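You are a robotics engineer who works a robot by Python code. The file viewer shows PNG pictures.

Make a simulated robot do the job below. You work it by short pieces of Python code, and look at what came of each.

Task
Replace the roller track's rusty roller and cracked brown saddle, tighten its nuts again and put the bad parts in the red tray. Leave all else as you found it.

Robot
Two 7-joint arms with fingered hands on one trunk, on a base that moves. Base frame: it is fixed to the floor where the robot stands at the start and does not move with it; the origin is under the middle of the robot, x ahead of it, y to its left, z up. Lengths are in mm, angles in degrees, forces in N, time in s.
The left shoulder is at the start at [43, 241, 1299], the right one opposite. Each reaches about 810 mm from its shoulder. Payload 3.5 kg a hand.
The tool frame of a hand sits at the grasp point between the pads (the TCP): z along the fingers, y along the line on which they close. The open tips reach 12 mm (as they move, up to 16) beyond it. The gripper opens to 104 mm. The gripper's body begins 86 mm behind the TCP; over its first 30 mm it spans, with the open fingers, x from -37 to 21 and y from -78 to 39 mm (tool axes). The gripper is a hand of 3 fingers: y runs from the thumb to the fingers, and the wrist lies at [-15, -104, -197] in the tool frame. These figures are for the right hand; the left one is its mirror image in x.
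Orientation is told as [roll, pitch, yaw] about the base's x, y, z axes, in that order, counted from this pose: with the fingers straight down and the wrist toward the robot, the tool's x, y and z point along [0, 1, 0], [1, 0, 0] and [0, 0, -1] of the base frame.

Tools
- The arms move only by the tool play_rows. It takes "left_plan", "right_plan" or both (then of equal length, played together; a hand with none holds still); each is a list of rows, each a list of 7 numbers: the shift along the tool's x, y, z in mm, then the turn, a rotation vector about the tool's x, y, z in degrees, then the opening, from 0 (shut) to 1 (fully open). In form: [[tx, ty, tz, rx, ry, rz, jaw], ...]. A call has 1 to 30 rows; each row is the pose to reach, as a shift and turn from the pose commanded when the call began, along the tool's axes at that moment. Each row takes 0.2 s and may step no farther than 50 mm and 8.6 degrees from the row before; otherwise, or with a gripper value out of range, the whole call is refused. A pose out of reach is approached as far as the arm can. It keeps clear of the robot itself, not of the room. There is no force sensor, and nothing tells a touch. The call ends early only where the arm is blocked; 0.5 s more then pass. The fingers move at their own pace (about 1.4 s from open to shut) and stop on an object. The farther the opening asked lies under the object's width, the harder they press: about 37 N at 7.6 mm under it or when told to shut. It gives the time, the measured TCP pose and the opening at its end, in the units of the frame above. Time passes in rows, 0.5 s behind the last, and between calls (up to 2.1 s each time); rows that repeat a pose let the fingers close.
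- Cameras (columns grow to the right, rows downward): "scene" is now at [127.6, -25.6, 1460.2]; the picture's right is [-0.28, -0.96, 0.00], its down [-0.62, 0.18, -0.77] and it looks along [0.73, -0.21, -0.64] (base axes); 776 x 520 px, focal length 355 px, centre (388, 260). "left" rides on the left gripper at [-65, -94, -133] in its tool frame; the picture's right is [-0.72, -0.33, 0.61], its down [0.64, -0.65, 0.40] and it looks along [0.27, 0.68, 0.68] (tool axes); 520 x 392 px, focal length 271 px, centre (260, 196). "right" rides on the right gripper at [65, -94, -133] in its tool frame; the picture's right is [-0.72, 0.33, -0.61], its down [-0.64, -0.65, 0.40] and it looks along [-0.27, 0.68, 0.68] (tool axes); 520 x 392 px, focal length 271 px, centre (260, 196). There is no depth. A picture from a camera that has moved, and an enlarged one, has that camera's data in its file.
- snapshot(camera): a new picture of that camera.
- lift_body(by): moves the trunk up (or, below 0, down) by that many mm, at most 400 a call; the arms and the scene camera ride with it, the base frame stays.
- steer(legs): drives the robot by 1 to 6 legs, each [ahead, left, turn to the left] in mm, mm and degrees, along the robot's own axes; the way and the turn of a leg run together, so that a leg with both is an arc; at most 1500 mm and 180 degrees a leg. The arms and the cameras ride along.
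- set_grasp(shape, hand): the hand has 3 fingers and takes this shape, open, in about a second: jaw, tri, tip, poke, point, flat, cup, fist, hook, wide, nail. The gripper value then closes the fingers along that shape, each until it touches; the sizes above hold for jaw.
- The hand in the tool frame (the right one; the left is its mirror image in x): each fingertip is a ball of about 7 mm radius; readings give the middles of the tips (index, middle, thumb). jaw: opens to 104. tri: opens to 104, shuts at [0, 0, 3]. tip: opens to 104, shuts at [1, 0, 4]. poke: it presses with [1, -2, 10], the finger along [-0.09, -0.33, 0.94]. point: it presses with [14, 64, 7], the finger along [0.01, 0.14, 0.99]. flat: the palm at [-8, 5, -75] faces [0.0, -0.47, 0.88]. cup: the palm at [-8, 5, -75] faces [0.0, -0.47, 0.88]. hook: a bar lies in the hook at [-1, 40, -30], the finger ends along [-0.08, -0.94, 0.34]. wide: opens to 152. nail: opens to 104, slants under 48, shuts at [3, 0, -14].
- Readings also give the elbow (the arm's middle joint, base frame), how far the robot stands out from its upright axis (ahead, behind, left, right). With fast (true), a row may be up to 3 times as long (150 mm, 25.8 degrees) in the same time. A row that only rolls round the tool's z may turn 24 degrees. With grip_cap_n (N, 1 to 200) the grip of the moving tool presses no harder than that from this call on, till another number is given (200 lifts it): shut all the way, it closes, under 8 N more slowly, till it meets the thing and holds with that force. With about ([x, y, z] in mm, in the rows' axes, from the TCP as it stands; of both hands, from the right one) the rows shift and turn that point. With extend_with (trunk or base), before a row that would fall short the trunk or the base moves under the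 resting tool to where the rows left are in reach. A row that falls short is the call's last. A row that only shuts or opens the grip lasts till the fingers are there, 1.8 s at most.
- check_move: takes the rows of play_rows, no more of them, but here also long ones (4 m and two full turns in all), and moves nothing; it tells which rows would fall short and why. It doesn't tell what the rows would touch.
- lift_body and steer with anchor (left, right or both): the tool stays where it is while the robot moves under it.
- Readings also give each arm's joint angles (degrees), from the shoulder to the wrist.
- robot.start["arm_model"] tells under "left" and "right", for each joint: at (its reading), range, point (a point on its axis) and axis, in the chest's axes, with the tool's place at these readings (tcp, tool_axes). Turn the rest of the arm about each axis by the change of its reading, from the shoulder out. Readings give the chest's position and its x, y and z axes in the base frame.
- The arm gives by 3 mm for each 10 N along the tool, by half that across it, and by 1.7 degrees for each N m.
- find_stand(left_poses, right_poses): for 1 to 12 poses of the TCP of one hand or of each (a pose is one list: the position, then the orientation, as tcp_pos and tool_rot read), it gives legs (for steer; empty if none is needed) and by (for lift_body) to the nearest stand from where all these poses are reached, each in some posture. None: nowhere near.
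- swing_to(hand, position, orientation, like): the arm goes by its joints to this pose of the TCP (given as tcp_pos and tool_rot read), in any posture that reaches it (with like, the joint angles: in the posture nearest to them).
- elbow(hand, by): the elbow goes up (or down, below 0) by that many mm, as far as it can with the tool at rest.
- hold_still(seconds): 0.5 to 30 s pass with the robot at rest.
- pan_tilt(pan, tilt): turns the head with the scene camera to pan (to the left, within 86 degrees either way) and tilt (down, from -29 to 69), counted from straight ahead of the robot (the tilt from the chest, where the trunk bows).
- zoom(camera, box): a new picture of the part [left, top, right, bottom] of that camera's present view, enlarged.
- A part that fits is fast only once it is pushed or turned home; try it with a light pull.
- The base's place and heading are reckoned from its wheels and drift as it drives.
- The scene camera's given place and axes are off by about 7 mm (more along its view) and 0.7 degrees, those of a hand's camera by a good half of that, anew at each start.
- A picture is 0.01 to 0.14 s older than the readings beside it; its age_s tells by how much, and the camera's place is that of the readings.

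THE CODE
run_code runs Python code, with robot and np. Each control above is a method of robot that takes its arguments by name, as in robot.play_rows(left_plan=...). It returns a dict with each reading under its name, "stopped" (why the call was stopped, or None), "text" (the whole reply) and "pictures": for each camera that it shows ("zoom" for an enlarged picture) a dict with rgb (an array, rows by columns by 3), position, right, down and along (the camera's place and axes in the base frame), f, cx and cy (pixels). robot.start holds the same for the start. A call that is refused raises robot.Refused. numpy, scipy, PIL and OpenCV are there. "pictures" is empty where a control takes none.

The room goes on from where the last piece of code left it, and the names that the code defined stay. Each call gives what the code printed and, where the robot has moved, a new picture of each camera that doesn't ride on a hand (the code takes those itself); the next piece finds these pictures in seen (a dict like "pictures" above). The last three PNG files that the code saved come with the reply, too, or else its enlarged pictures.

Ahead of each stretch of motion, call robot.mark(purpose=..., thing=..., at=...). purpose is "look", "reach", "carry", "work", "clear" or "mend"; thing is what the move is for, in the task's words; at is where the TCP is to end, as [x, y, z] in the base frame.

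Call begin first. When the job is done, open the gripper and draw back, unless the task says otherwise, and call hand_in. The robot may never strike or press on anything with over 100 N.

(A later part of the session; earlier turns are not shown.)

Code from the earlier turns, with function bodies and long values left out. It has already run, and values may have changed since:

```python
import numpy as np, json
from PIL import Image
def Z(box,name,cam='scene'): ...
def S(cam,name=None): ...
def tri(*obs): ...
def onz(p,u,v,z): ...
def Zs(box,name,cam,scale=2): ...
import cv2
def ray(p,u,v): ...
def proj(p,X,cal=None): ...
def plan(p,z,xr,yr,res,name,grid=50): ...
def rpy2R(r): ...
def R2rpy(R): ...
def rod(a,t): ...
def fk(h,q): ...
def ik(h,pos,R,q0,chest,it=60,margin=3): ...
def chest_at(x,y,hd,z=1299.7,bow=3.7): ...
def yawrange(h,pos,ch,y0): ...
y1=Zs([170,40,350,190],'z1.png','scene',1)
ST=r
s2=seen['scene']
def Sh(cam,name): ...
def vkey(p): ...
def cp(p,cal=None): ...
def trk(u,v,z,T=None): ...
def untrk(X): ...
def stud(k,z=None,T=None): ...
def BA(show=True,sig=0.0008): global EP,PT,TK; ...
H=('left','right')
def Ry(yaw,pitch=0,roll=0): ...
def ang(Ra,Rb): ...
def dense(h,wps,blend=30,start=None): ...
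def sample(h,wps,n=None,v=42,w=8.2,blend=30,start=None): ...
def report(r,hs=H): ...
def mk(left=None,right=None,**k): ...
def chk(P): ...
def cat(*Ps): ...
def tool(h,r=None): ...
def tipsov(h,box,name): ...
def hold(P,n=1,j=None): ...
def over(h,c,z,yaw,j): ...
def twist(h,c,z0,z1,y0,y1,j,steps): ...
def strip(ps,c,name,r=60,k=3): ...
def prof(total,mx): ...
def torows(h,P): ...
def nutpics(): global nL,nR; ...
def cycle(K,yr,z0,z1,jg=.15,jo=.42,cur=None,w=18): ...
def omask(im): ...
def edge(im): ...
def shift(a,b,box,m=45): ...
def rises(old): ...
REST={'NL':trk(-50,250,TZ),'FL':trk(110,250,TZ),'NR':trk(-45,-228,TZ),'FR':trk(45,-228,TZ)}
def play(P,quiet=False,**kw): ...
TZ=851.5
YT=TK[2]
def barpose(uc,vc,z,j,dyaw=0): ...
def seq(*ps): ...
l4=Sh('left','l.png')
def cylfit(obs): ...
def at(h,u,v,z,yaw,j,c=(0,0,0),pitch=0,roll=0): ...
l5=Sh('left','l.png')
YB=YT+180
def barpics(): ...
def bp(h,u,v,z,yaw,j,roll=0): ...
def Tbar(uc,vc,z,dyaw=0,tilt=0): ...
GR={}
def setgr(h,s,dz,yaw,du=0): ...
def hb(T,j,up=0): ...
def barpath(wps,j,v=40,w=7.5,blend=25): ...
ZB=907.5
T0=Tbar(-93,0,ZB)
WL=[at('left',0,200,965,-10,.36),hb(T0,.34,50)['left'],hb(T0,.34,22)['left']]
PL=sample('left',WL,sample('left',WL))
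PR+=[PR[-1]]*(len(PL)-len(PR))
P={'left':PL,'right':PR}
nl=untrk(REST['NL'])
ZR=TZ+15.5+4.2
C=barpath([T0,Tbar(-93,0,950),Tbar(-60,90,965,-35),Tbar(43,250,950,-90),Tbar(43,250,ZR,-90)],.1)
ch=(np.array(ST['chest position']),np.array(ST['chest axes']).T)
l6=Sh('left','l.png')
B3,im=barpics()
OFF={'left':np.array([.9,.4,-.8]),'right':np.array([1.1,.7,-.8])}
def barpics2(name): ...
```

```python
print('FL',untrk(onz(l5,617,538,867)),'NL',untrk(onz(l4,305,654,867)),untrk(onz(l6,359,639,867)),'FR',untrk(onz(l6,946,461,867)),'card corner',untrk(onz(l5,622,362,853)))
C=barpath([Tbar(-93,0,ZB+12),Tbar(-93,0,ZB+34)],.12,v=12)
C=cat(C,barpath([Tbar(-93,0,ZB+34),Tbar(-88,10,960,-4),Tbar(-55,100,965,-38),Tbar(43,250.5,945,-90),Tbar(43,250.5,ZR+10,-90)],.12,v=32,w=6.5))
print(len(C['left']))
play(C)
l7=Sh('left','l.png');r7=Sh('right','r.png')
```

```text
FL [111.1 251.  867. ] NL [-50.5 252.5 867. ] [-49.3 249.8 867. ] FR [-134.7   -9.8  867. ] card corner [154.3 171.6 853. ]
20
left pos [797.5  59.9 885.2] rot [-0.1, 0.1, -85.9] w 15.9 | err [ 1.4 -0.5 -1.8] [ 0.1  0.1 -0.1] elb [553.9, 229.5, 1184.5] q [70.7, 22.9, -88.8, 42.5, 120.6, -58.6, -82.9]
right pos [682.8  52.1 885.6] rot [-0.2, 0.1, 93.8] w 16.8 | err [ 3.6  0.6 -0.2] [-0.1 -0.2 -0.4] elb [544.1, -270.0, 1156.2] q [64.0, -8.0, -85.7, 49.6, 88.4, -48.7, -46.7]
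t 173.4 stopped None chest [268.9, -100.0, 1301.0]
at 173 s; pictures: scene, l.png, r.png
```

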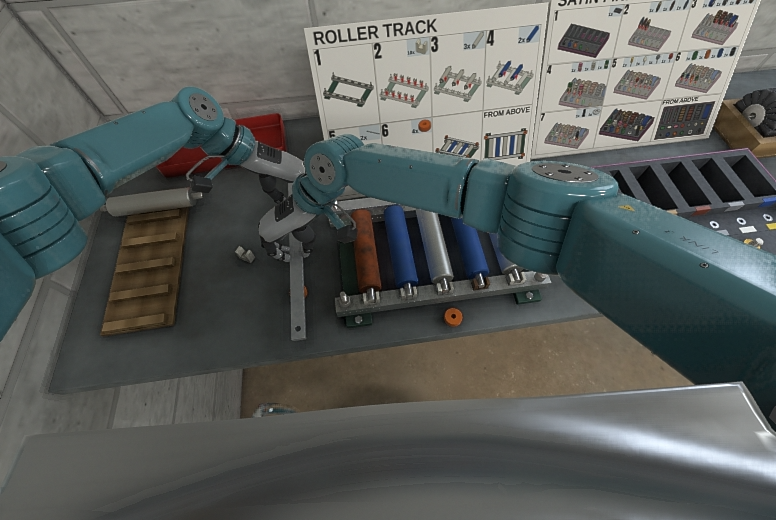

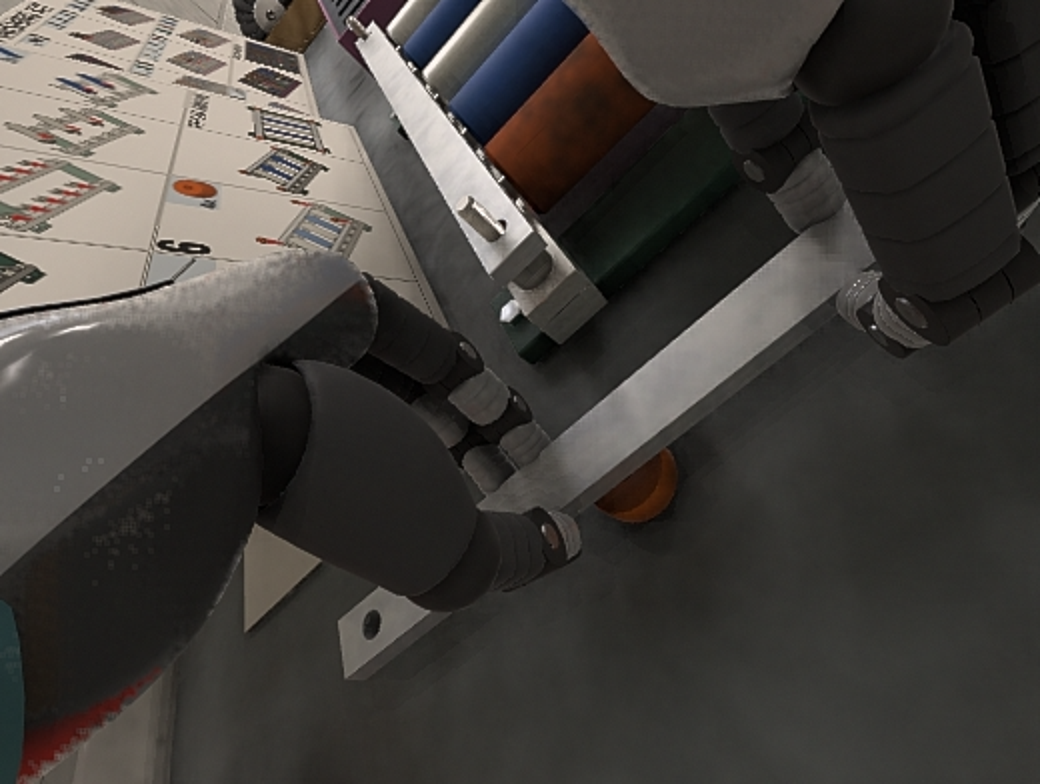

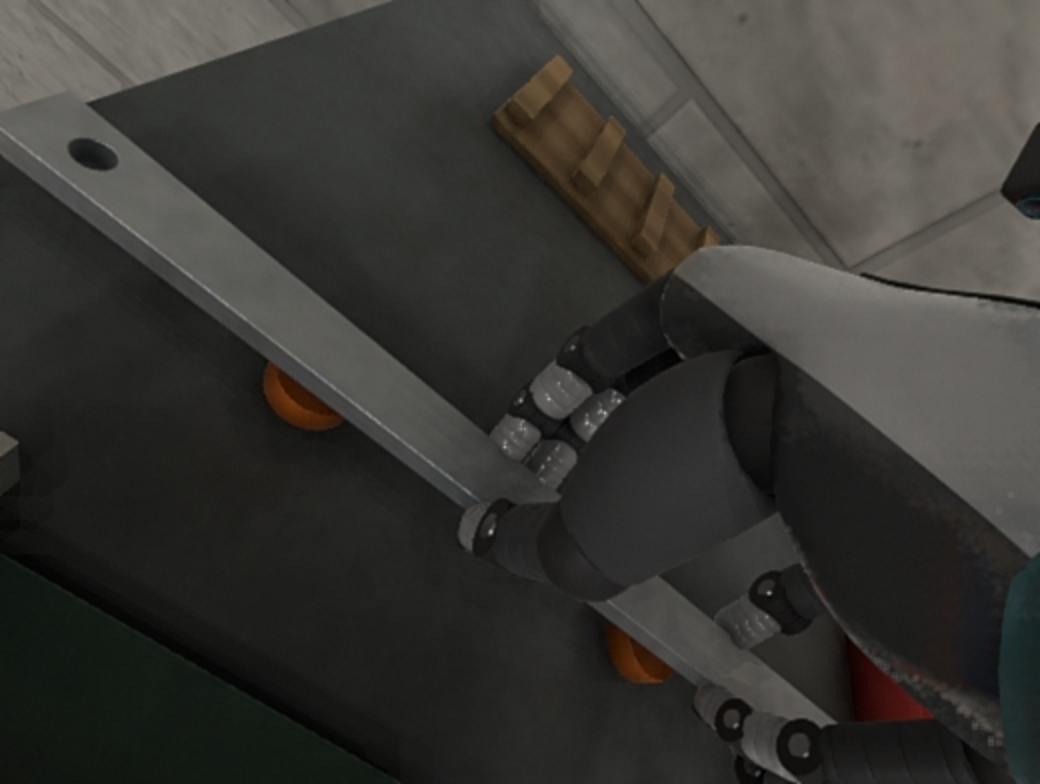

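```python
TN=Tbar(43,250.5,ZR-.5,-90);GRN=dict(GR)
P=seq(hb(Tbar(43,250.5,ZR+3,-90),.12),hb(TN,.12),hb(TN,.12),hb(TN,.35))
play(P)
upN=hb(TN,.35,60)
setgr('right',-164,4,0);setgr('left',31,4,0)
TF=Tbar(93,0,ZB)
WL=[upN['left'],at('left',95,190,975,-45,.35),hb(TF,.34,60)['left'],hb(TF,.34,25)['left']]
WR=[upN['right'],at('right',30,100,985,75,.35),hb(TF,.34,65)['right'],hb(TF,.34,25)['right']]
P=mk(left=WL,right=WR)
# the rest of the far bar: across the near bar, left end on the bench
dl=35;gp=np.array([50,212]);cen=gp+164*np.array([-np.sin(np.radians(dl)),np.cos(np.radians(dl))]);print(cen)
TFR=Tbar(cen[0],cen[1],TZ+4.2+184.5*np.tan(np.radians(4.5)),dl,-4.5)
C=barpath([TF,Tbar(93,0,950),Tbar(60,160,965,12),Tbar(cen[0],cen[1],935,dl,-3),TFR],.12)
chk(cat({h:P[h][1::2]+P[h][-1:] for h in H},seq(hb(TF,.3)),C))
ch=(np.array(ST['chest position']),np.array(ST['chest axes']).T)
for h in H:
    q=np.array(ST[h+'_joint angles'])
    for p in P[h][2::4]+C[h][::3]+C[h][-1:]:
        q,e=ik(h,p[0],p[1],q,ch);print(h,p[0].round(),q.round(),round(e,1),(ch[0]+ch[1]@fk(h,q)[2][3]).round())
print('rack',[untrk(onz(s2,u,v,858)) for u,v in((176,324),(103,331))],untrk(onz(r7,497,119,858)))
```

```text
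left pos [796.8  60.4 875. ] rot [-0.1, 0.3, -85.8] w 34.6 | err [ 0.7  0.  -1.5] [ 0.3  0.1 -0. ] elb [552.8, 225.2, 1179.6] q [69.6, 21.8, -88.3, 40.3, 120.5, -58.5, -84.4]
right pos [681.3  52.3 874.2] rot [-0.2, 0.1, 93.8] w 36.7 | err [ 2.1  0.8 -1.1] [-0.1 -0.2 -0.4] elb [541.8, -264.0, 1146.4] q [63.0, -9.1, -85.3, 46.7, 88.8, -48.4, -49.2]
t 175.3 stopped None chest [268.8, -100.0, 1300.9]
[-44.06653556 346.34093526]
23 rows: every row is in reach
left fingertips at the last pose, as now bent (base frame): [[616.0, 179.0, 868.0], [605.0, 192.0, 867.0], [573.0, 152.0, 869.0]]
right fingertips at the last pose, as now bent (base frame): [[733.0, 37.0, 882.0], [745.0, 24.0, 885.0], [698.0, 0.0, 884.0]]
left [788.  46. 944.] [ 77.  33. -93.  67. 113. -49. -57.] 0.0 [ 545.  282. 1223.]
left [767.   1. 970.] [ 74.  37. -87.  92.  69. -45.   9.] 0.0 [ 532.  300. 1216.]
left [767. -78. 974.] [ 70.  22. -83.  93.  38. -66.  55.] 0.0 [ 556.  227. 1187.]
left [ 772. -161.  953.] [ 68.  -2. -84.  73.  27. -81.  81.] 0.0 [ 561.  104. 1172.]
left [ 772. -161.  934.] [ 66.  -2. -85.  70.  26. -79.  81.] 0.0 [ 557.  101. 1164.]
left [739. -62. 964.] [ 66.  16. -83.  97.  26. -92.  89.] 0.0 [ 553.  199. 1164.]
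left [686.  42. 961.] [ 60.  35. -81. 118.  24. -99.  99.] 0.0 [ 512.  289. 1158.]
left [616. 136. 944.] [  52.   53.  -82.  134.   19. -101.  112.] 0.0 [ 443.  364. 1166.]
left [592. 167. 873.] [ 43.  57. -87. 128.   8. -90. 121.] 0.0 [ 409.  378. 1154.]
left [592. 167. 873.] [ 43.  57. -87. 128.   8. -90. 121.] 0.0 [ 409.  378. 1154.]
right [687.   6. 951.] [ 70.   6. -85.  73.  83. -52. -27.] 0.0 [ 567. -344. 1180.]
right [ 716. -136.  985.] [ 69.  32. -80.  98.  70. -53.  -0.] 0.0 [ 538. -475. 1193.]
right [ 752. -250.  981.] [ 64.  45. -74. 104.  53. -56.  28.] 0.0 [ 494. -535. 1191.]
right [ 786. -356.  955.] [ 59.  51. -70.  99.  40. -59.  50.] 0.0 [ 469. -556. 1185.]
right [ 786. -356.  934.] [ 57.  49. -71.  96.  38. -56.  50.] 0.0 [ 468. -552. 1177.]
right [ 779. -253.  964.] [ 61.  39. -72. 100.  37. -65.  51.] 0.0 [ 506. -509. 1172.]
right [ 760. -139.  964.] [ 63.  24. -76.  96.  34. -68.  50.] 0.0 [ 539. -439. 1160.]
right [727. -24. 952.] [ 64.   8. -81.  87.  33. -66.  46.] 0.0 [ 554. -354. 1153.]
right [715.  16. 888.] [ 59.  -1. -86.  73.  27. -58.  44.] 0.0 [ 538. -309. 1131.]
right [715.  16. 888.] [ 59.  -1. -86.  73.  27. -58.  44.] 0.0 [ 538. -309. 1131.]
rack [array([-76.4, 461.9, 858. ]), array([-70.9, 584.2, 858. ])] [-72.  468.6 858. ]
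at 175 s; pictures: scene
```

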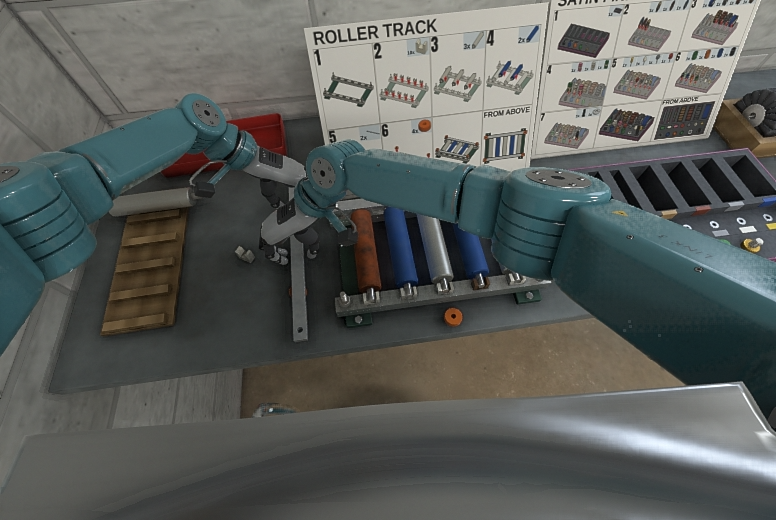

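```python
robot.mark(purpose='reach',thing='far keeper bar',at=[float(x) for x in trk(93,31,911)])
play(P)
l8=Sh('left','l.png');r8=Sh('right','r.png')
```

```text
left pos [ 771.1 -160.5  935.8] rot [0.0, -0.1, 4.2] w 34.2 | err [-0.7  1.  -1.5] [ 0.  -0.1 -0. ] elb [575.4, 100.7, 1218.5] q [79.2, -2.7, -103.3, 70.7, 41.1, -71.4, 92.7]
right pos [ 787.  -356.4  937.5] rot [0.1, 0.1, 4.3] w 37.3 | err [ 1.  -0.1  0.2] [0.1 0.1 0.1] elb [476.4, -556.1, 1200.6] q [64.9, 50.7, -81.2, 96.3, 40.3, -53.2, 54.9]
t 179.0 stopped None chest [267.5, -99.9, 1298.6]
at 179 s; pictures: scene, l.png, r.png
```

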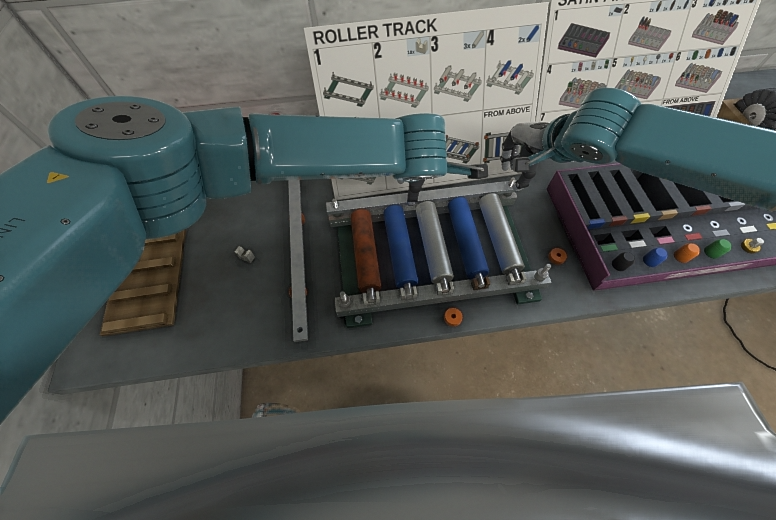

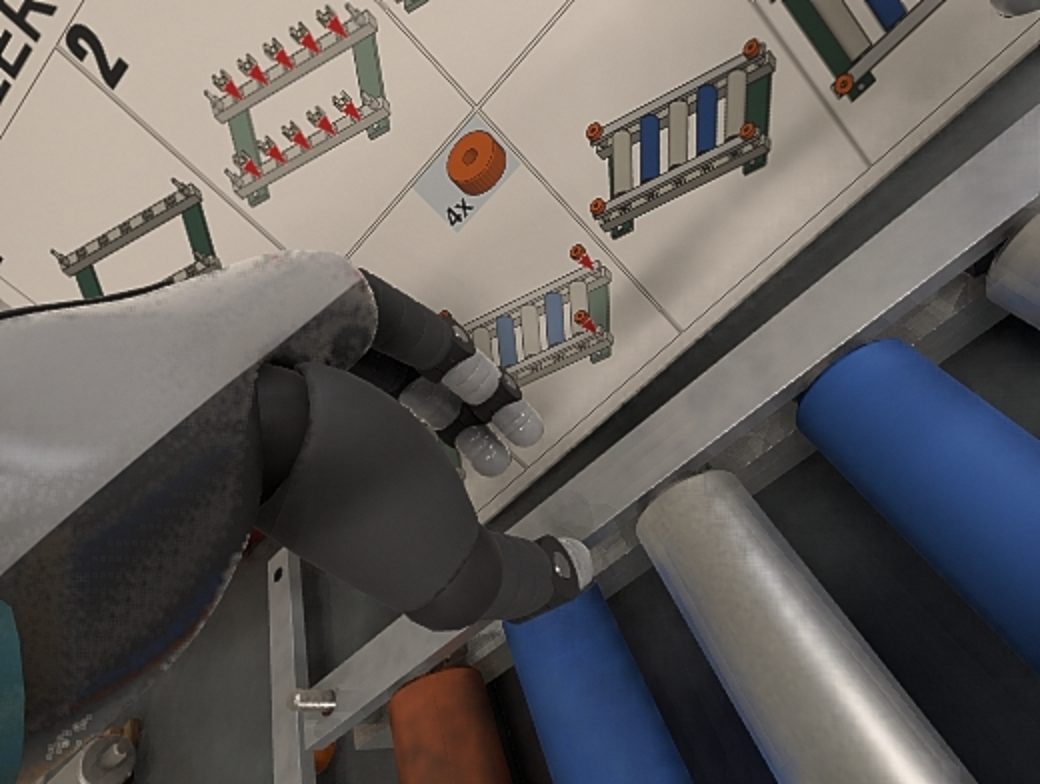

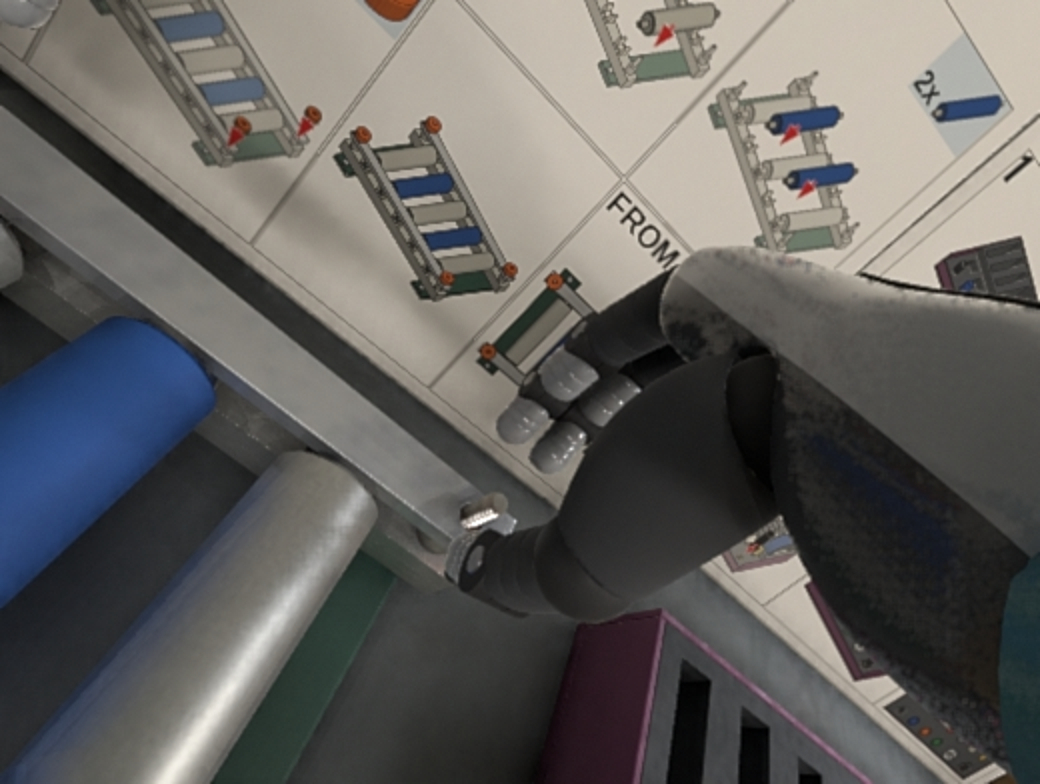

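```python
play(seq(*[hb(TF,.34,u) for u in(14,5,0)],hb(TF,.12)))
print(ST['left_fingertips'],ST['right_fingertips'])
def barpics3(name):
    a=Zs([205,215,285,275],'z1.png','right',1);b=Zs([95,305,175,365],'z2.png','left',1)
    c=Zs([320,192,356,222],'z3.png','scene',1);d=Zs([495,170,531,200],'z4.png','scene',1)
    im=np.vstack([np.hstack([b['rgb'],a['rgb'],np.zeros((392,1552-1040,3),np.uint8)]),np.hstack([c['rgb'],d['rgb']])])
    import os
    for i in range(1,5): os.remove(f'z{i}.png')
    Image.fromarray(im).save(name);return b,a,c,d
D0=barpics3('b0.png');D0pose={h:tool(h) for h in H}
k4=Zs([455,258,510,300],'k4.png','scene',1);k1=Zs([345,275,425,315],'k1.png','scene',1)
```

```text
left pos [ 773.8 -158.9  910.3] rot [0.0, -0.1, 4.2] w 21.4 | err [ 2.   2.6 -2. ] [ 0.  -0.1 -0. ] elb [567.0, 96.7, 1190.9] q [73.0, -3.2, -99.6, 66.9, 35.0, -70.7, 89.9]
right pos [ 786.8 -355.7  911.7] rot [0.0, 0.0, 4.2] w 18.0 | err [ 0.8  0.6 -0.6] [ 0.  0. -0.] elb [476.8, -550.2, 1188.9] q [62.3, 49.1, -81.7, 93.2, 37.6, -50.3, 55.8]
t 181.1 stopped None chest [268.9, -100.1, 1301.0]
[[-5.9, 16.5, 4.2], [10.6, 16.0, 2.7], [0.7, -14.9, 2.0]] [[6.6, 14.0, 3.5], [-11.4, 15.5, 4.5], [0.4, -15.1, 2.7]]
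at 181 s; pictures: scene, b0.png, k4.png, k1.png
```

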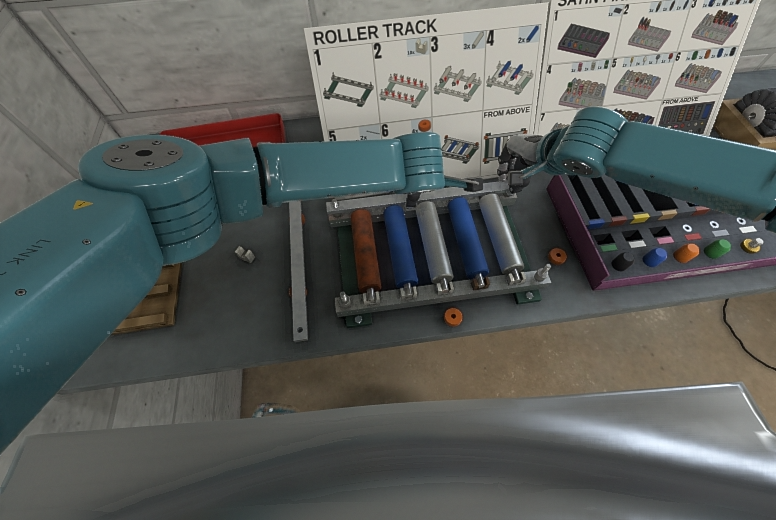

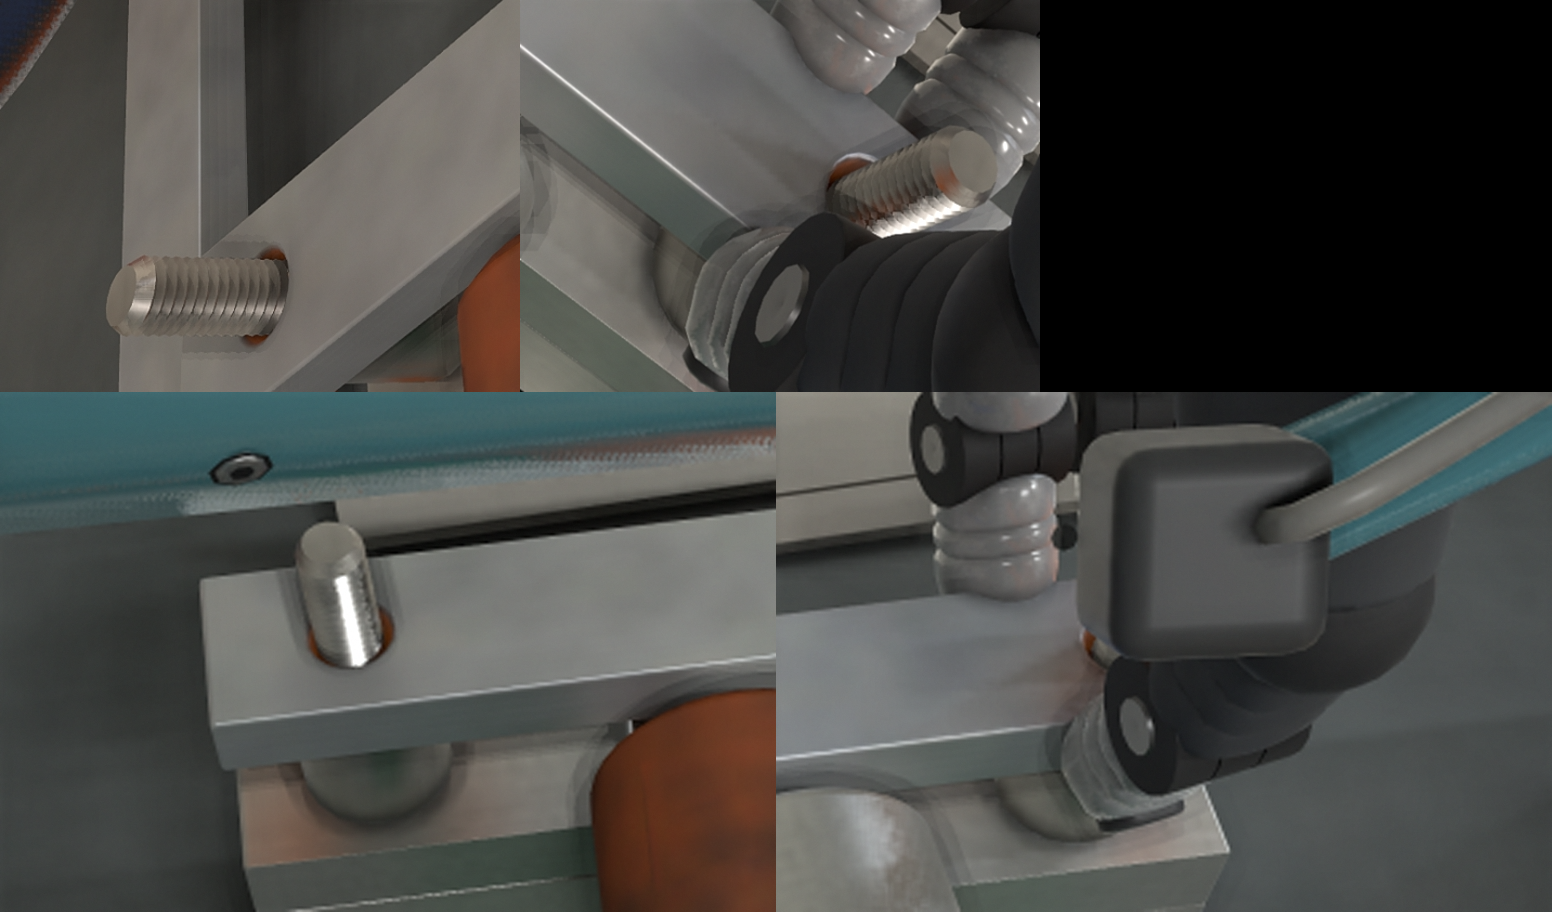

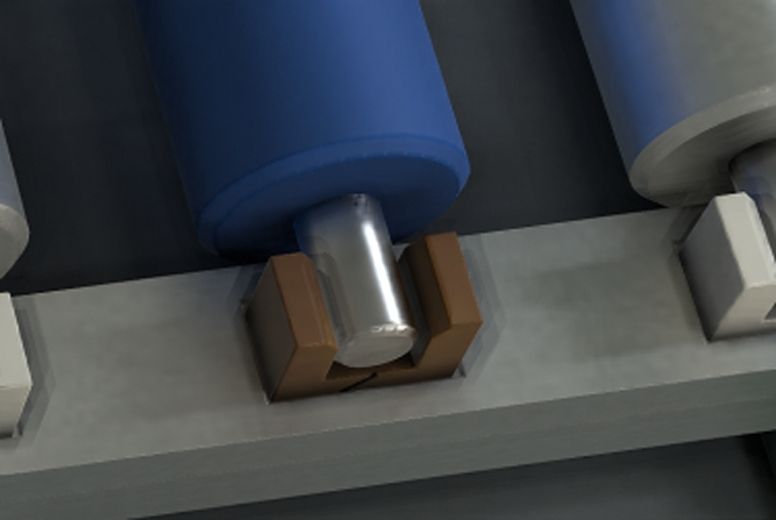

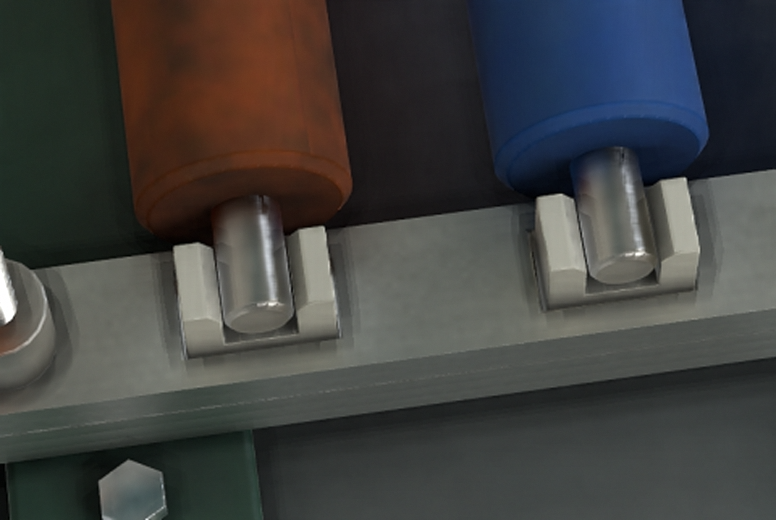

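```python
robot.mark(purpose='carry',thing='far keeper bar to the bench',at=[float(x) for x in trk(-45,360,872)])
play(barpath([TF,Tbar(93,0,ZB+31)],.12,v=9))
D1=barpics3('b1.png');D1pose={h:tool(h) for h in H}
dl=42;gp=np.array([85,215]);cen=gp+164*np.array([-np.sin(np.radians(dl)),np.cos(np.radians(dl))]);print(cen)
TL=-4.95
def TFR(dz=0,tl=TL): return Tbar(cen[0],cen[1],TZ+4.2+184.5*np.tan(np.radians(-TL))+dz,dl,tl)
C=barpath([Tbar(93,0,ZB+31),Tbar(90,15,962,2),Tbar(45,170,965,18),TFR(65,-3),TFR(9)],.12,v=34,w=6.5)
chk(cat(C,seq(hb(TFR(),.12))))
```

```text
left pos [ 772.7 -160.3  941.5] rot [-0.1, -0.1, 4.1] w 18.7 | err [ 0.9  1.2 -1.8] [-0.1 -0.1 -0.1] elb [567.8, 102.5, 1191.1] q [73.4, -1.6, -93.8, 71.1, 34.1, -75.9, 86.7]
right pos [ 786.6 -355.3  942.2] rot [0.1, 0.1, 4.2] w 17.7 | err [ 0.6  1.  -1.1] [ 0.1  0.1 -0. ] elb [475.7, -556.1, 1198.6] q [64.9, 50.9, -80.4, 96.7, 40.7, -53.9, 54.4]
t 182.5 stopped None chest [269.0, -100.0, 1301.3]
[-24.73741944 336.87575138]
15 rows: every row is in reach
left fingertips at the last pose, as now bent (base frame): [[624.0, 165.0, 870.0], [613.0, 177.0, 869.0], [600.0, 147.0, 871.0]]
right fingertips at the last pose, as now bent (base frame): [[758.0, 38.0, 886.0], [771.0, 26.0, 888.0], [741.0, 12.0, 887.0]]
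at 183 s; pictures: scene, b1.png
```

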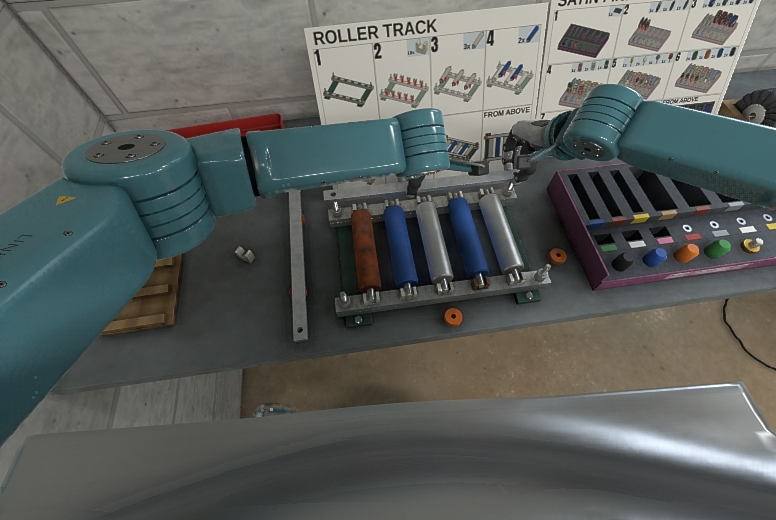

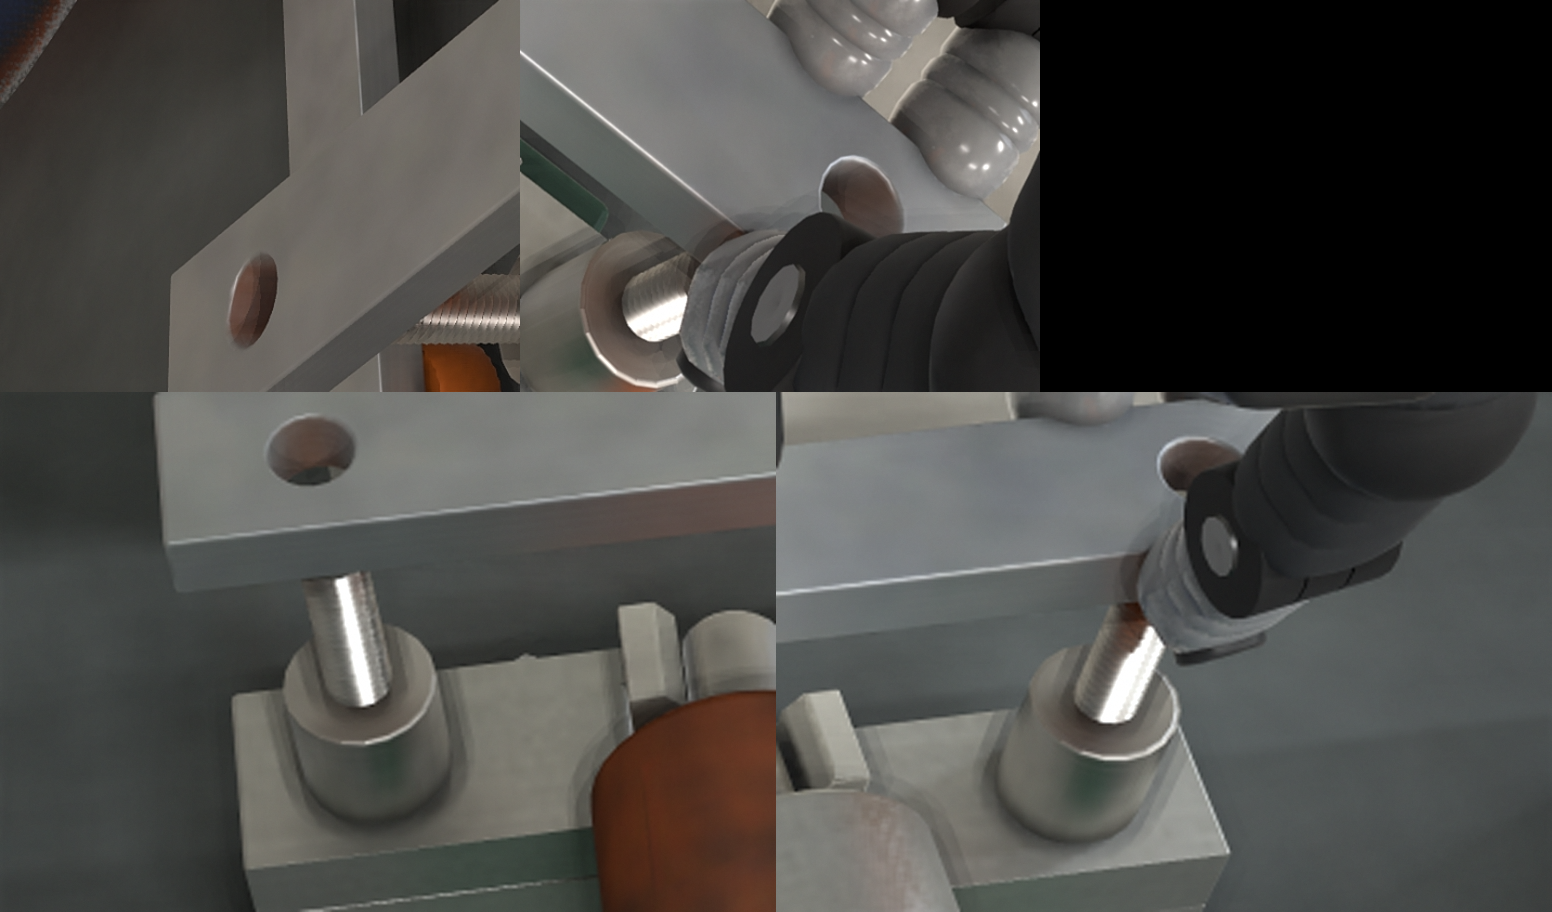

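```python
play(C)
l9=Sh('left','l.png');r9=Sh('right','r.png')
print(ST['stands out'])
```

```text
left pos [610.7 158.2 880.8] rot [-4.8, -0.3, 46.1] w 19.1 | err [ 1.3  1.7 -2. ] [ 0.3 -0.1 -0.1] elb [447.7, 360.9, 1167.4] q [55.2, 52.0, -97.0, 124.8, 16.0, -95.0, 130.7]
right pos [751.3  23.8 897.8] rot [-5.0, -0.1, 46.2] w 17.9 | err [ 1.9  2.  -1.8] [ 0.  -0.1 -0. ] elb [553.7, -293.1, 1165.7] q [67.1, -3.4, -91.7, 62.4, 42.3, -47.0, 32.5]
t 185.8 stopped None chest [268.2, -99.2, 1300.4]
[557.0, 240.0, 525.0, 296.0]
at 186 s; pictures: scene, l.png, r.png
```

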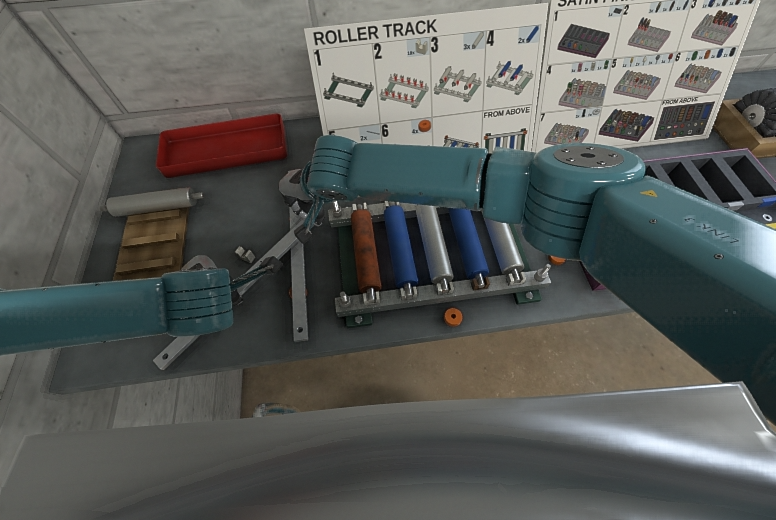

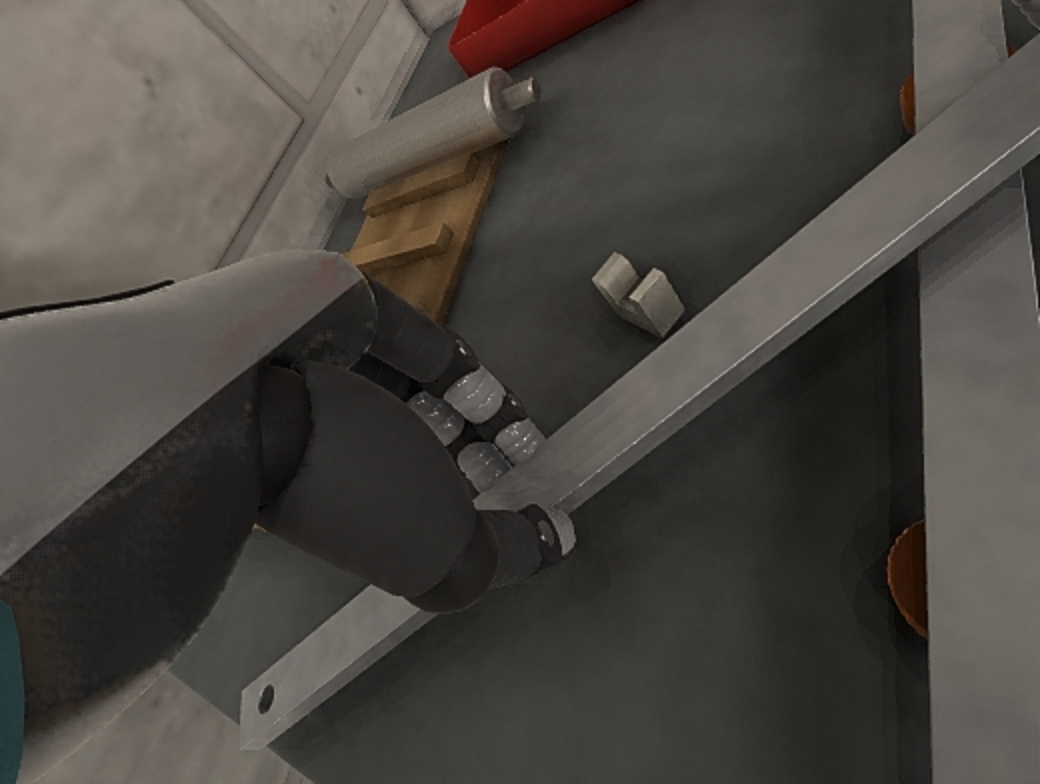

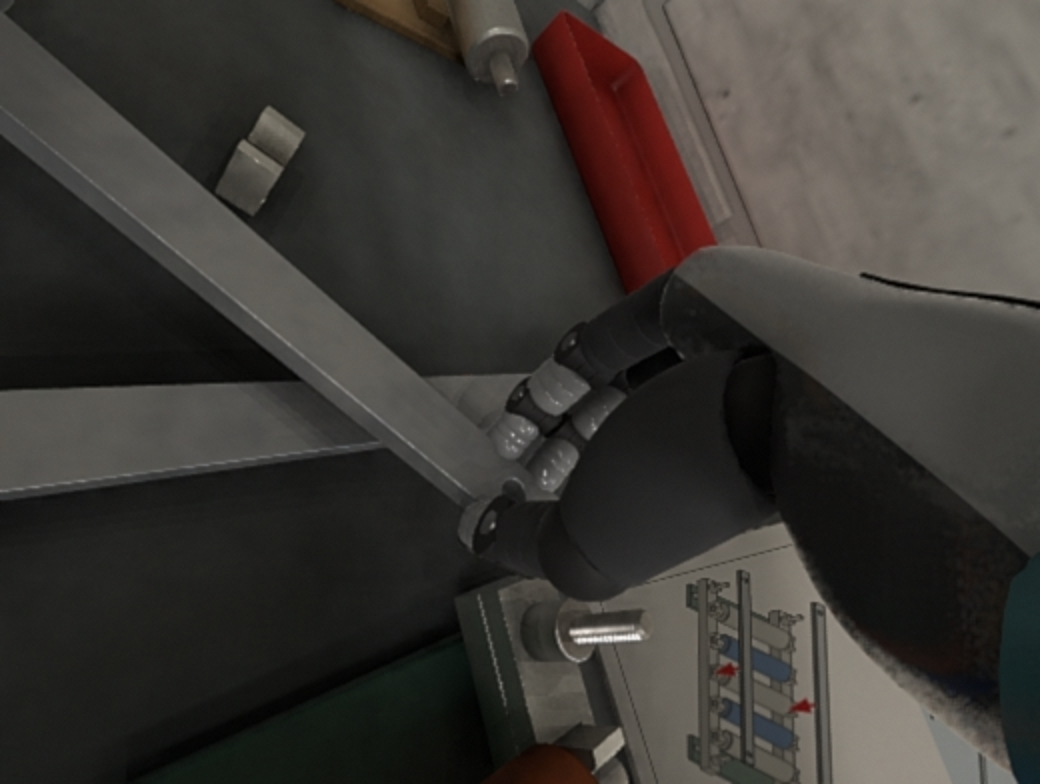

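```python
m1=Zs([285,115,355,180],'z1.png','left',1);m2=Zs([95,45,165,115],'z2.png','right',1)
m3=Zs([150,15,290,120],'z3.png','left',1);m4=Zs([205,0,335,70],'z4.png','right',1)
m5=Zs([225,240,265,270],'z5.png','scene',1);m6=Zs([95,105,295,235],'z6.png','scene',1)
import os
for i in range(1,7): os.remove(f'z{i}.png')
def up2(p):
    q=dict(p);q['rgb']=cv2.resize(p['rgb'],None,fx=1.5,fy=1.5,interpolation=cv2.INTER_CUBIC)
    for k in('f','cx','cy'):q[k]=p[k]*1.5
    return q
m1,m2,m3,m4=map(up2,(m1,m2,m3,m4))
Image.fromarray(np.hstack([m1['rgb'],m2['rgb']])).save('a.png');Image.fromarray(np.hstack([m3['rgb'],m4['rgb']])).save('b.png');Image.fromarray(np.hstack([m5['rgb'],m6['rgb']])).save('c.png')
```

```text
at 186 s; pictures: a.png, b.png, c.png
```

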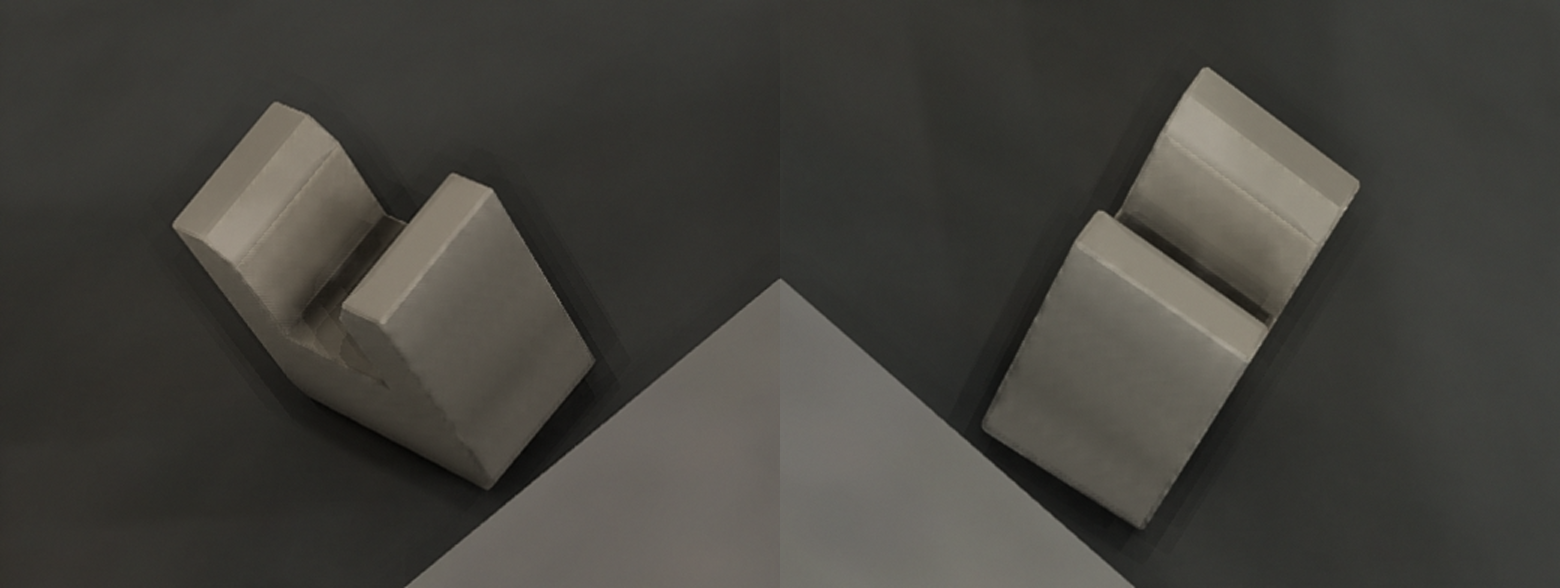

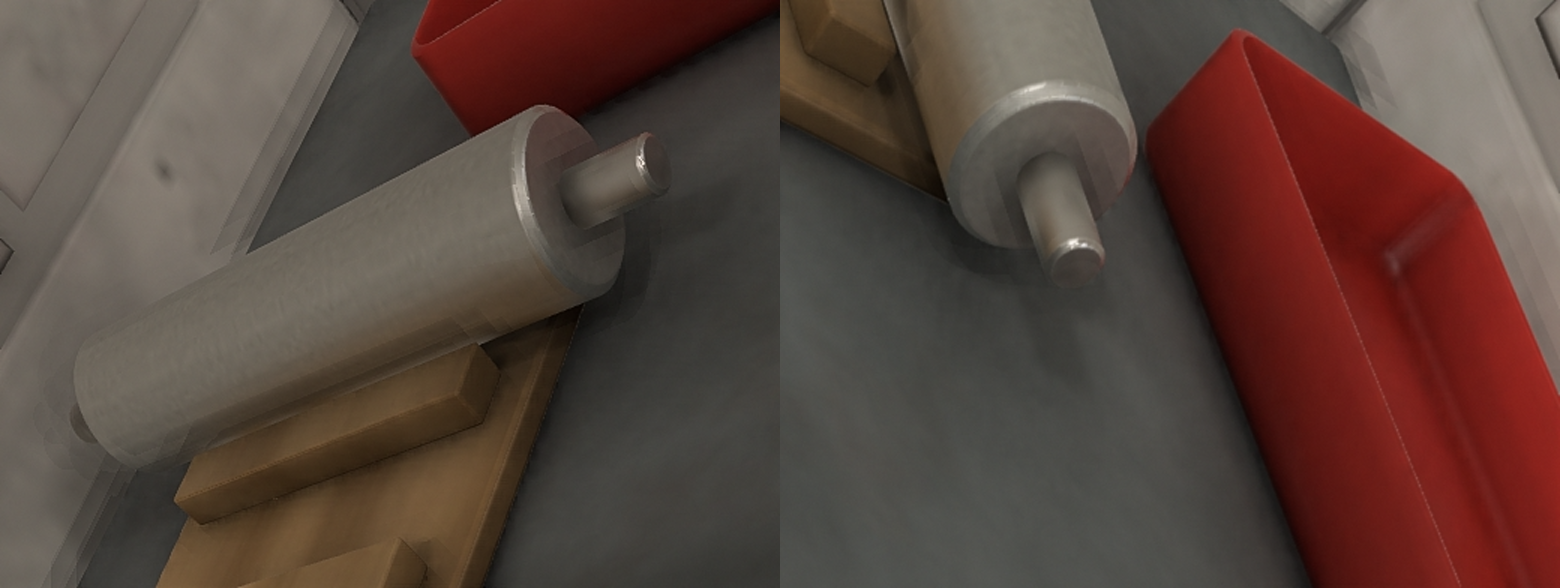

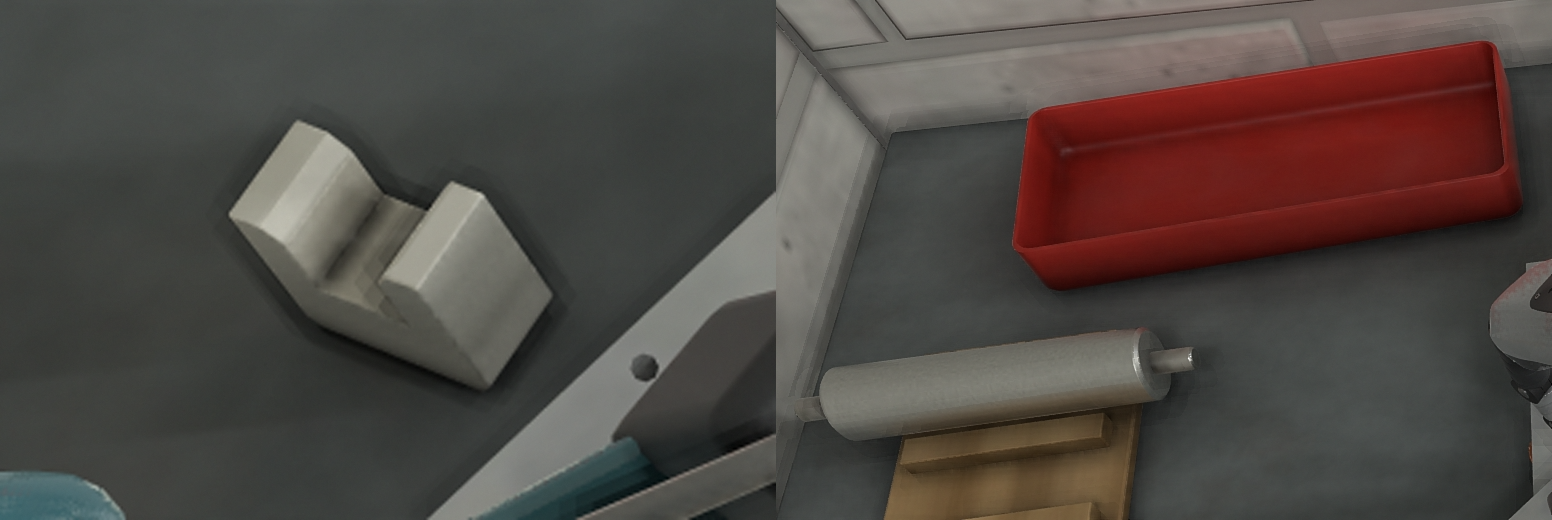

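```python
SC={'RF':[(m1,384,326),(m2,295,243),(m5,417,295)],'RB':[(m1,493,191),(m2,468,364),(m5,483,196)],'LF':[(m1,173,226),(m2,425,66),(m5,229,215)],'LB':[(m1,276,101),(m2,580,181),(m5,299,120)],'bRF':[(m1,488,491),(m2,202,428),(m5,485,391)],'bRB':[(m1,595,361),(m2,363,531),(m5,553,295)]}
SP={k:tri(*o)[0] for k,o in SC.items()}
for k in SC: print(k,tri(*SC[k]),untrk(SP[k]))
print('w',np.linalg.norm(SP['RF']-SP['LF']),np.linalg.norm(SP['RB']-SP['LB']),'t',np.linalg.norm(SP['RF']-SP['RB']),np.linalg.norm(SP['LF']-SP['LB']))
d=SP['LF']+SP['LB']-SP['RF']-SP['RB'];SADyaw=np.degrees(np.arctan2(d[1],d[0]));SADc=(SP['LF']+SP['LB']+SP['RF']+SP['RB'])/4;print(SADyaw,SADc)
ax=tri((m3,655,163),(m4,296,264),(m6,417,359));print('axle end',ax)
print('tray corner',tri((m3,414,48),(m4,460,32),(m6,238,246)))
for z in(ax[0][2],):print('other end',onz(m6,22,410,z),onz(y1,103,281,z))
zt=tri((m3,414,48),(m4,460,32),(m6,238,246))[0][2]
print('tray rim',[onz(m6,u,v,zt) for u,v in((238,248),(252,108),(718,39),(738,169))],'back wall',onz(m6,113,133,TZ),onz(m6,770,64,TZ),'left wall',onz(m6,110,150,TZ),onz(m6,5,500,TZ))
play(seq(hb(TFR(3),.12),hb(TFR(0),.12),hb(TFR(0),.12),hb(TFR(0),.33)));GRF=dict(GR)
```

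```text
RF (array([685.1, 142.7, 876.7]), [2.0, 1.9, 0.2]) [ 28.  340.4 876.7]
RB (array([697.9, 137. , 876. ]), [2.0, 1.8, 0.4]) [ 40.3 333.8 876. ]
LF (array([697. , 165.8, 876.7]), [2.2, 1.8, 0.5]) [ 41.5 362.6 876.7]
LB (array([709.2, 159.3, 877. ]), [2.1, 1.9, 0.5]) [ 53.2 355.2 877. ]
bRF (array([685.7, 143.8, 851.6]), [2.0, 1.7, 0.5]) [ 28.6 341.5 851.6]
bRB (array([697.8, 136.9, 852.4]), [1.9, 1.6, 0.5]) [ 40.2 333.7 852.4]
w 25.98499567057883 25.019592322817772 t 14.029255147726081 13.826785598974228
62.93236715620096 [697.3 151.2 876.6]
axle end (array([837. , 250.2, 877.1]), [1.8, 2.0, 0.3])
tray corner (array([916.7, 357.7, 884.8]), [1.7, 1.8, 0.2])
other end [818.9 447.9 877.1] [820.  448.  877.1]
tray rim [array([915.3, 357.2, 884.8]), array([1025.3,  375.6,  884.8]), array([1062.3,  108.8,  884.8]), array([953. ,  89.2, 884.8])] back wall [1050.4  484.2  851.5] [1078.8   86.9  851.5] left wall [1035.7  481.8  851.5] [781.6 463.1 851.5]
left pos [609.2 156.7 873.7] rot [-4.7, -0.3, 46.1] w 35.8 | err [-0.2  0.2 -0.1] [ 0.4 -0.  -0.1] elb [451.0, 358.8, 1164.2] q [55.5, 51.4, -98.6, 123.6, 15.6, -94.1, 131.8]
right pos [752.4  20.6 889.7] rot [-5.1, -0.1, 46.2] w 35.7 | err [ 3.  -1.2 -0.9] [-0.  -0.2 -0. ] elb [552.9, -292.5, 1159.3] q [66.3, -4.0, -91.9, 60.8, 41.9, -45.9, 32.1]
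t 187.6 stopped None chest [268.5, -101.1, 1299.7]
at 188 s; pictures: scene
```

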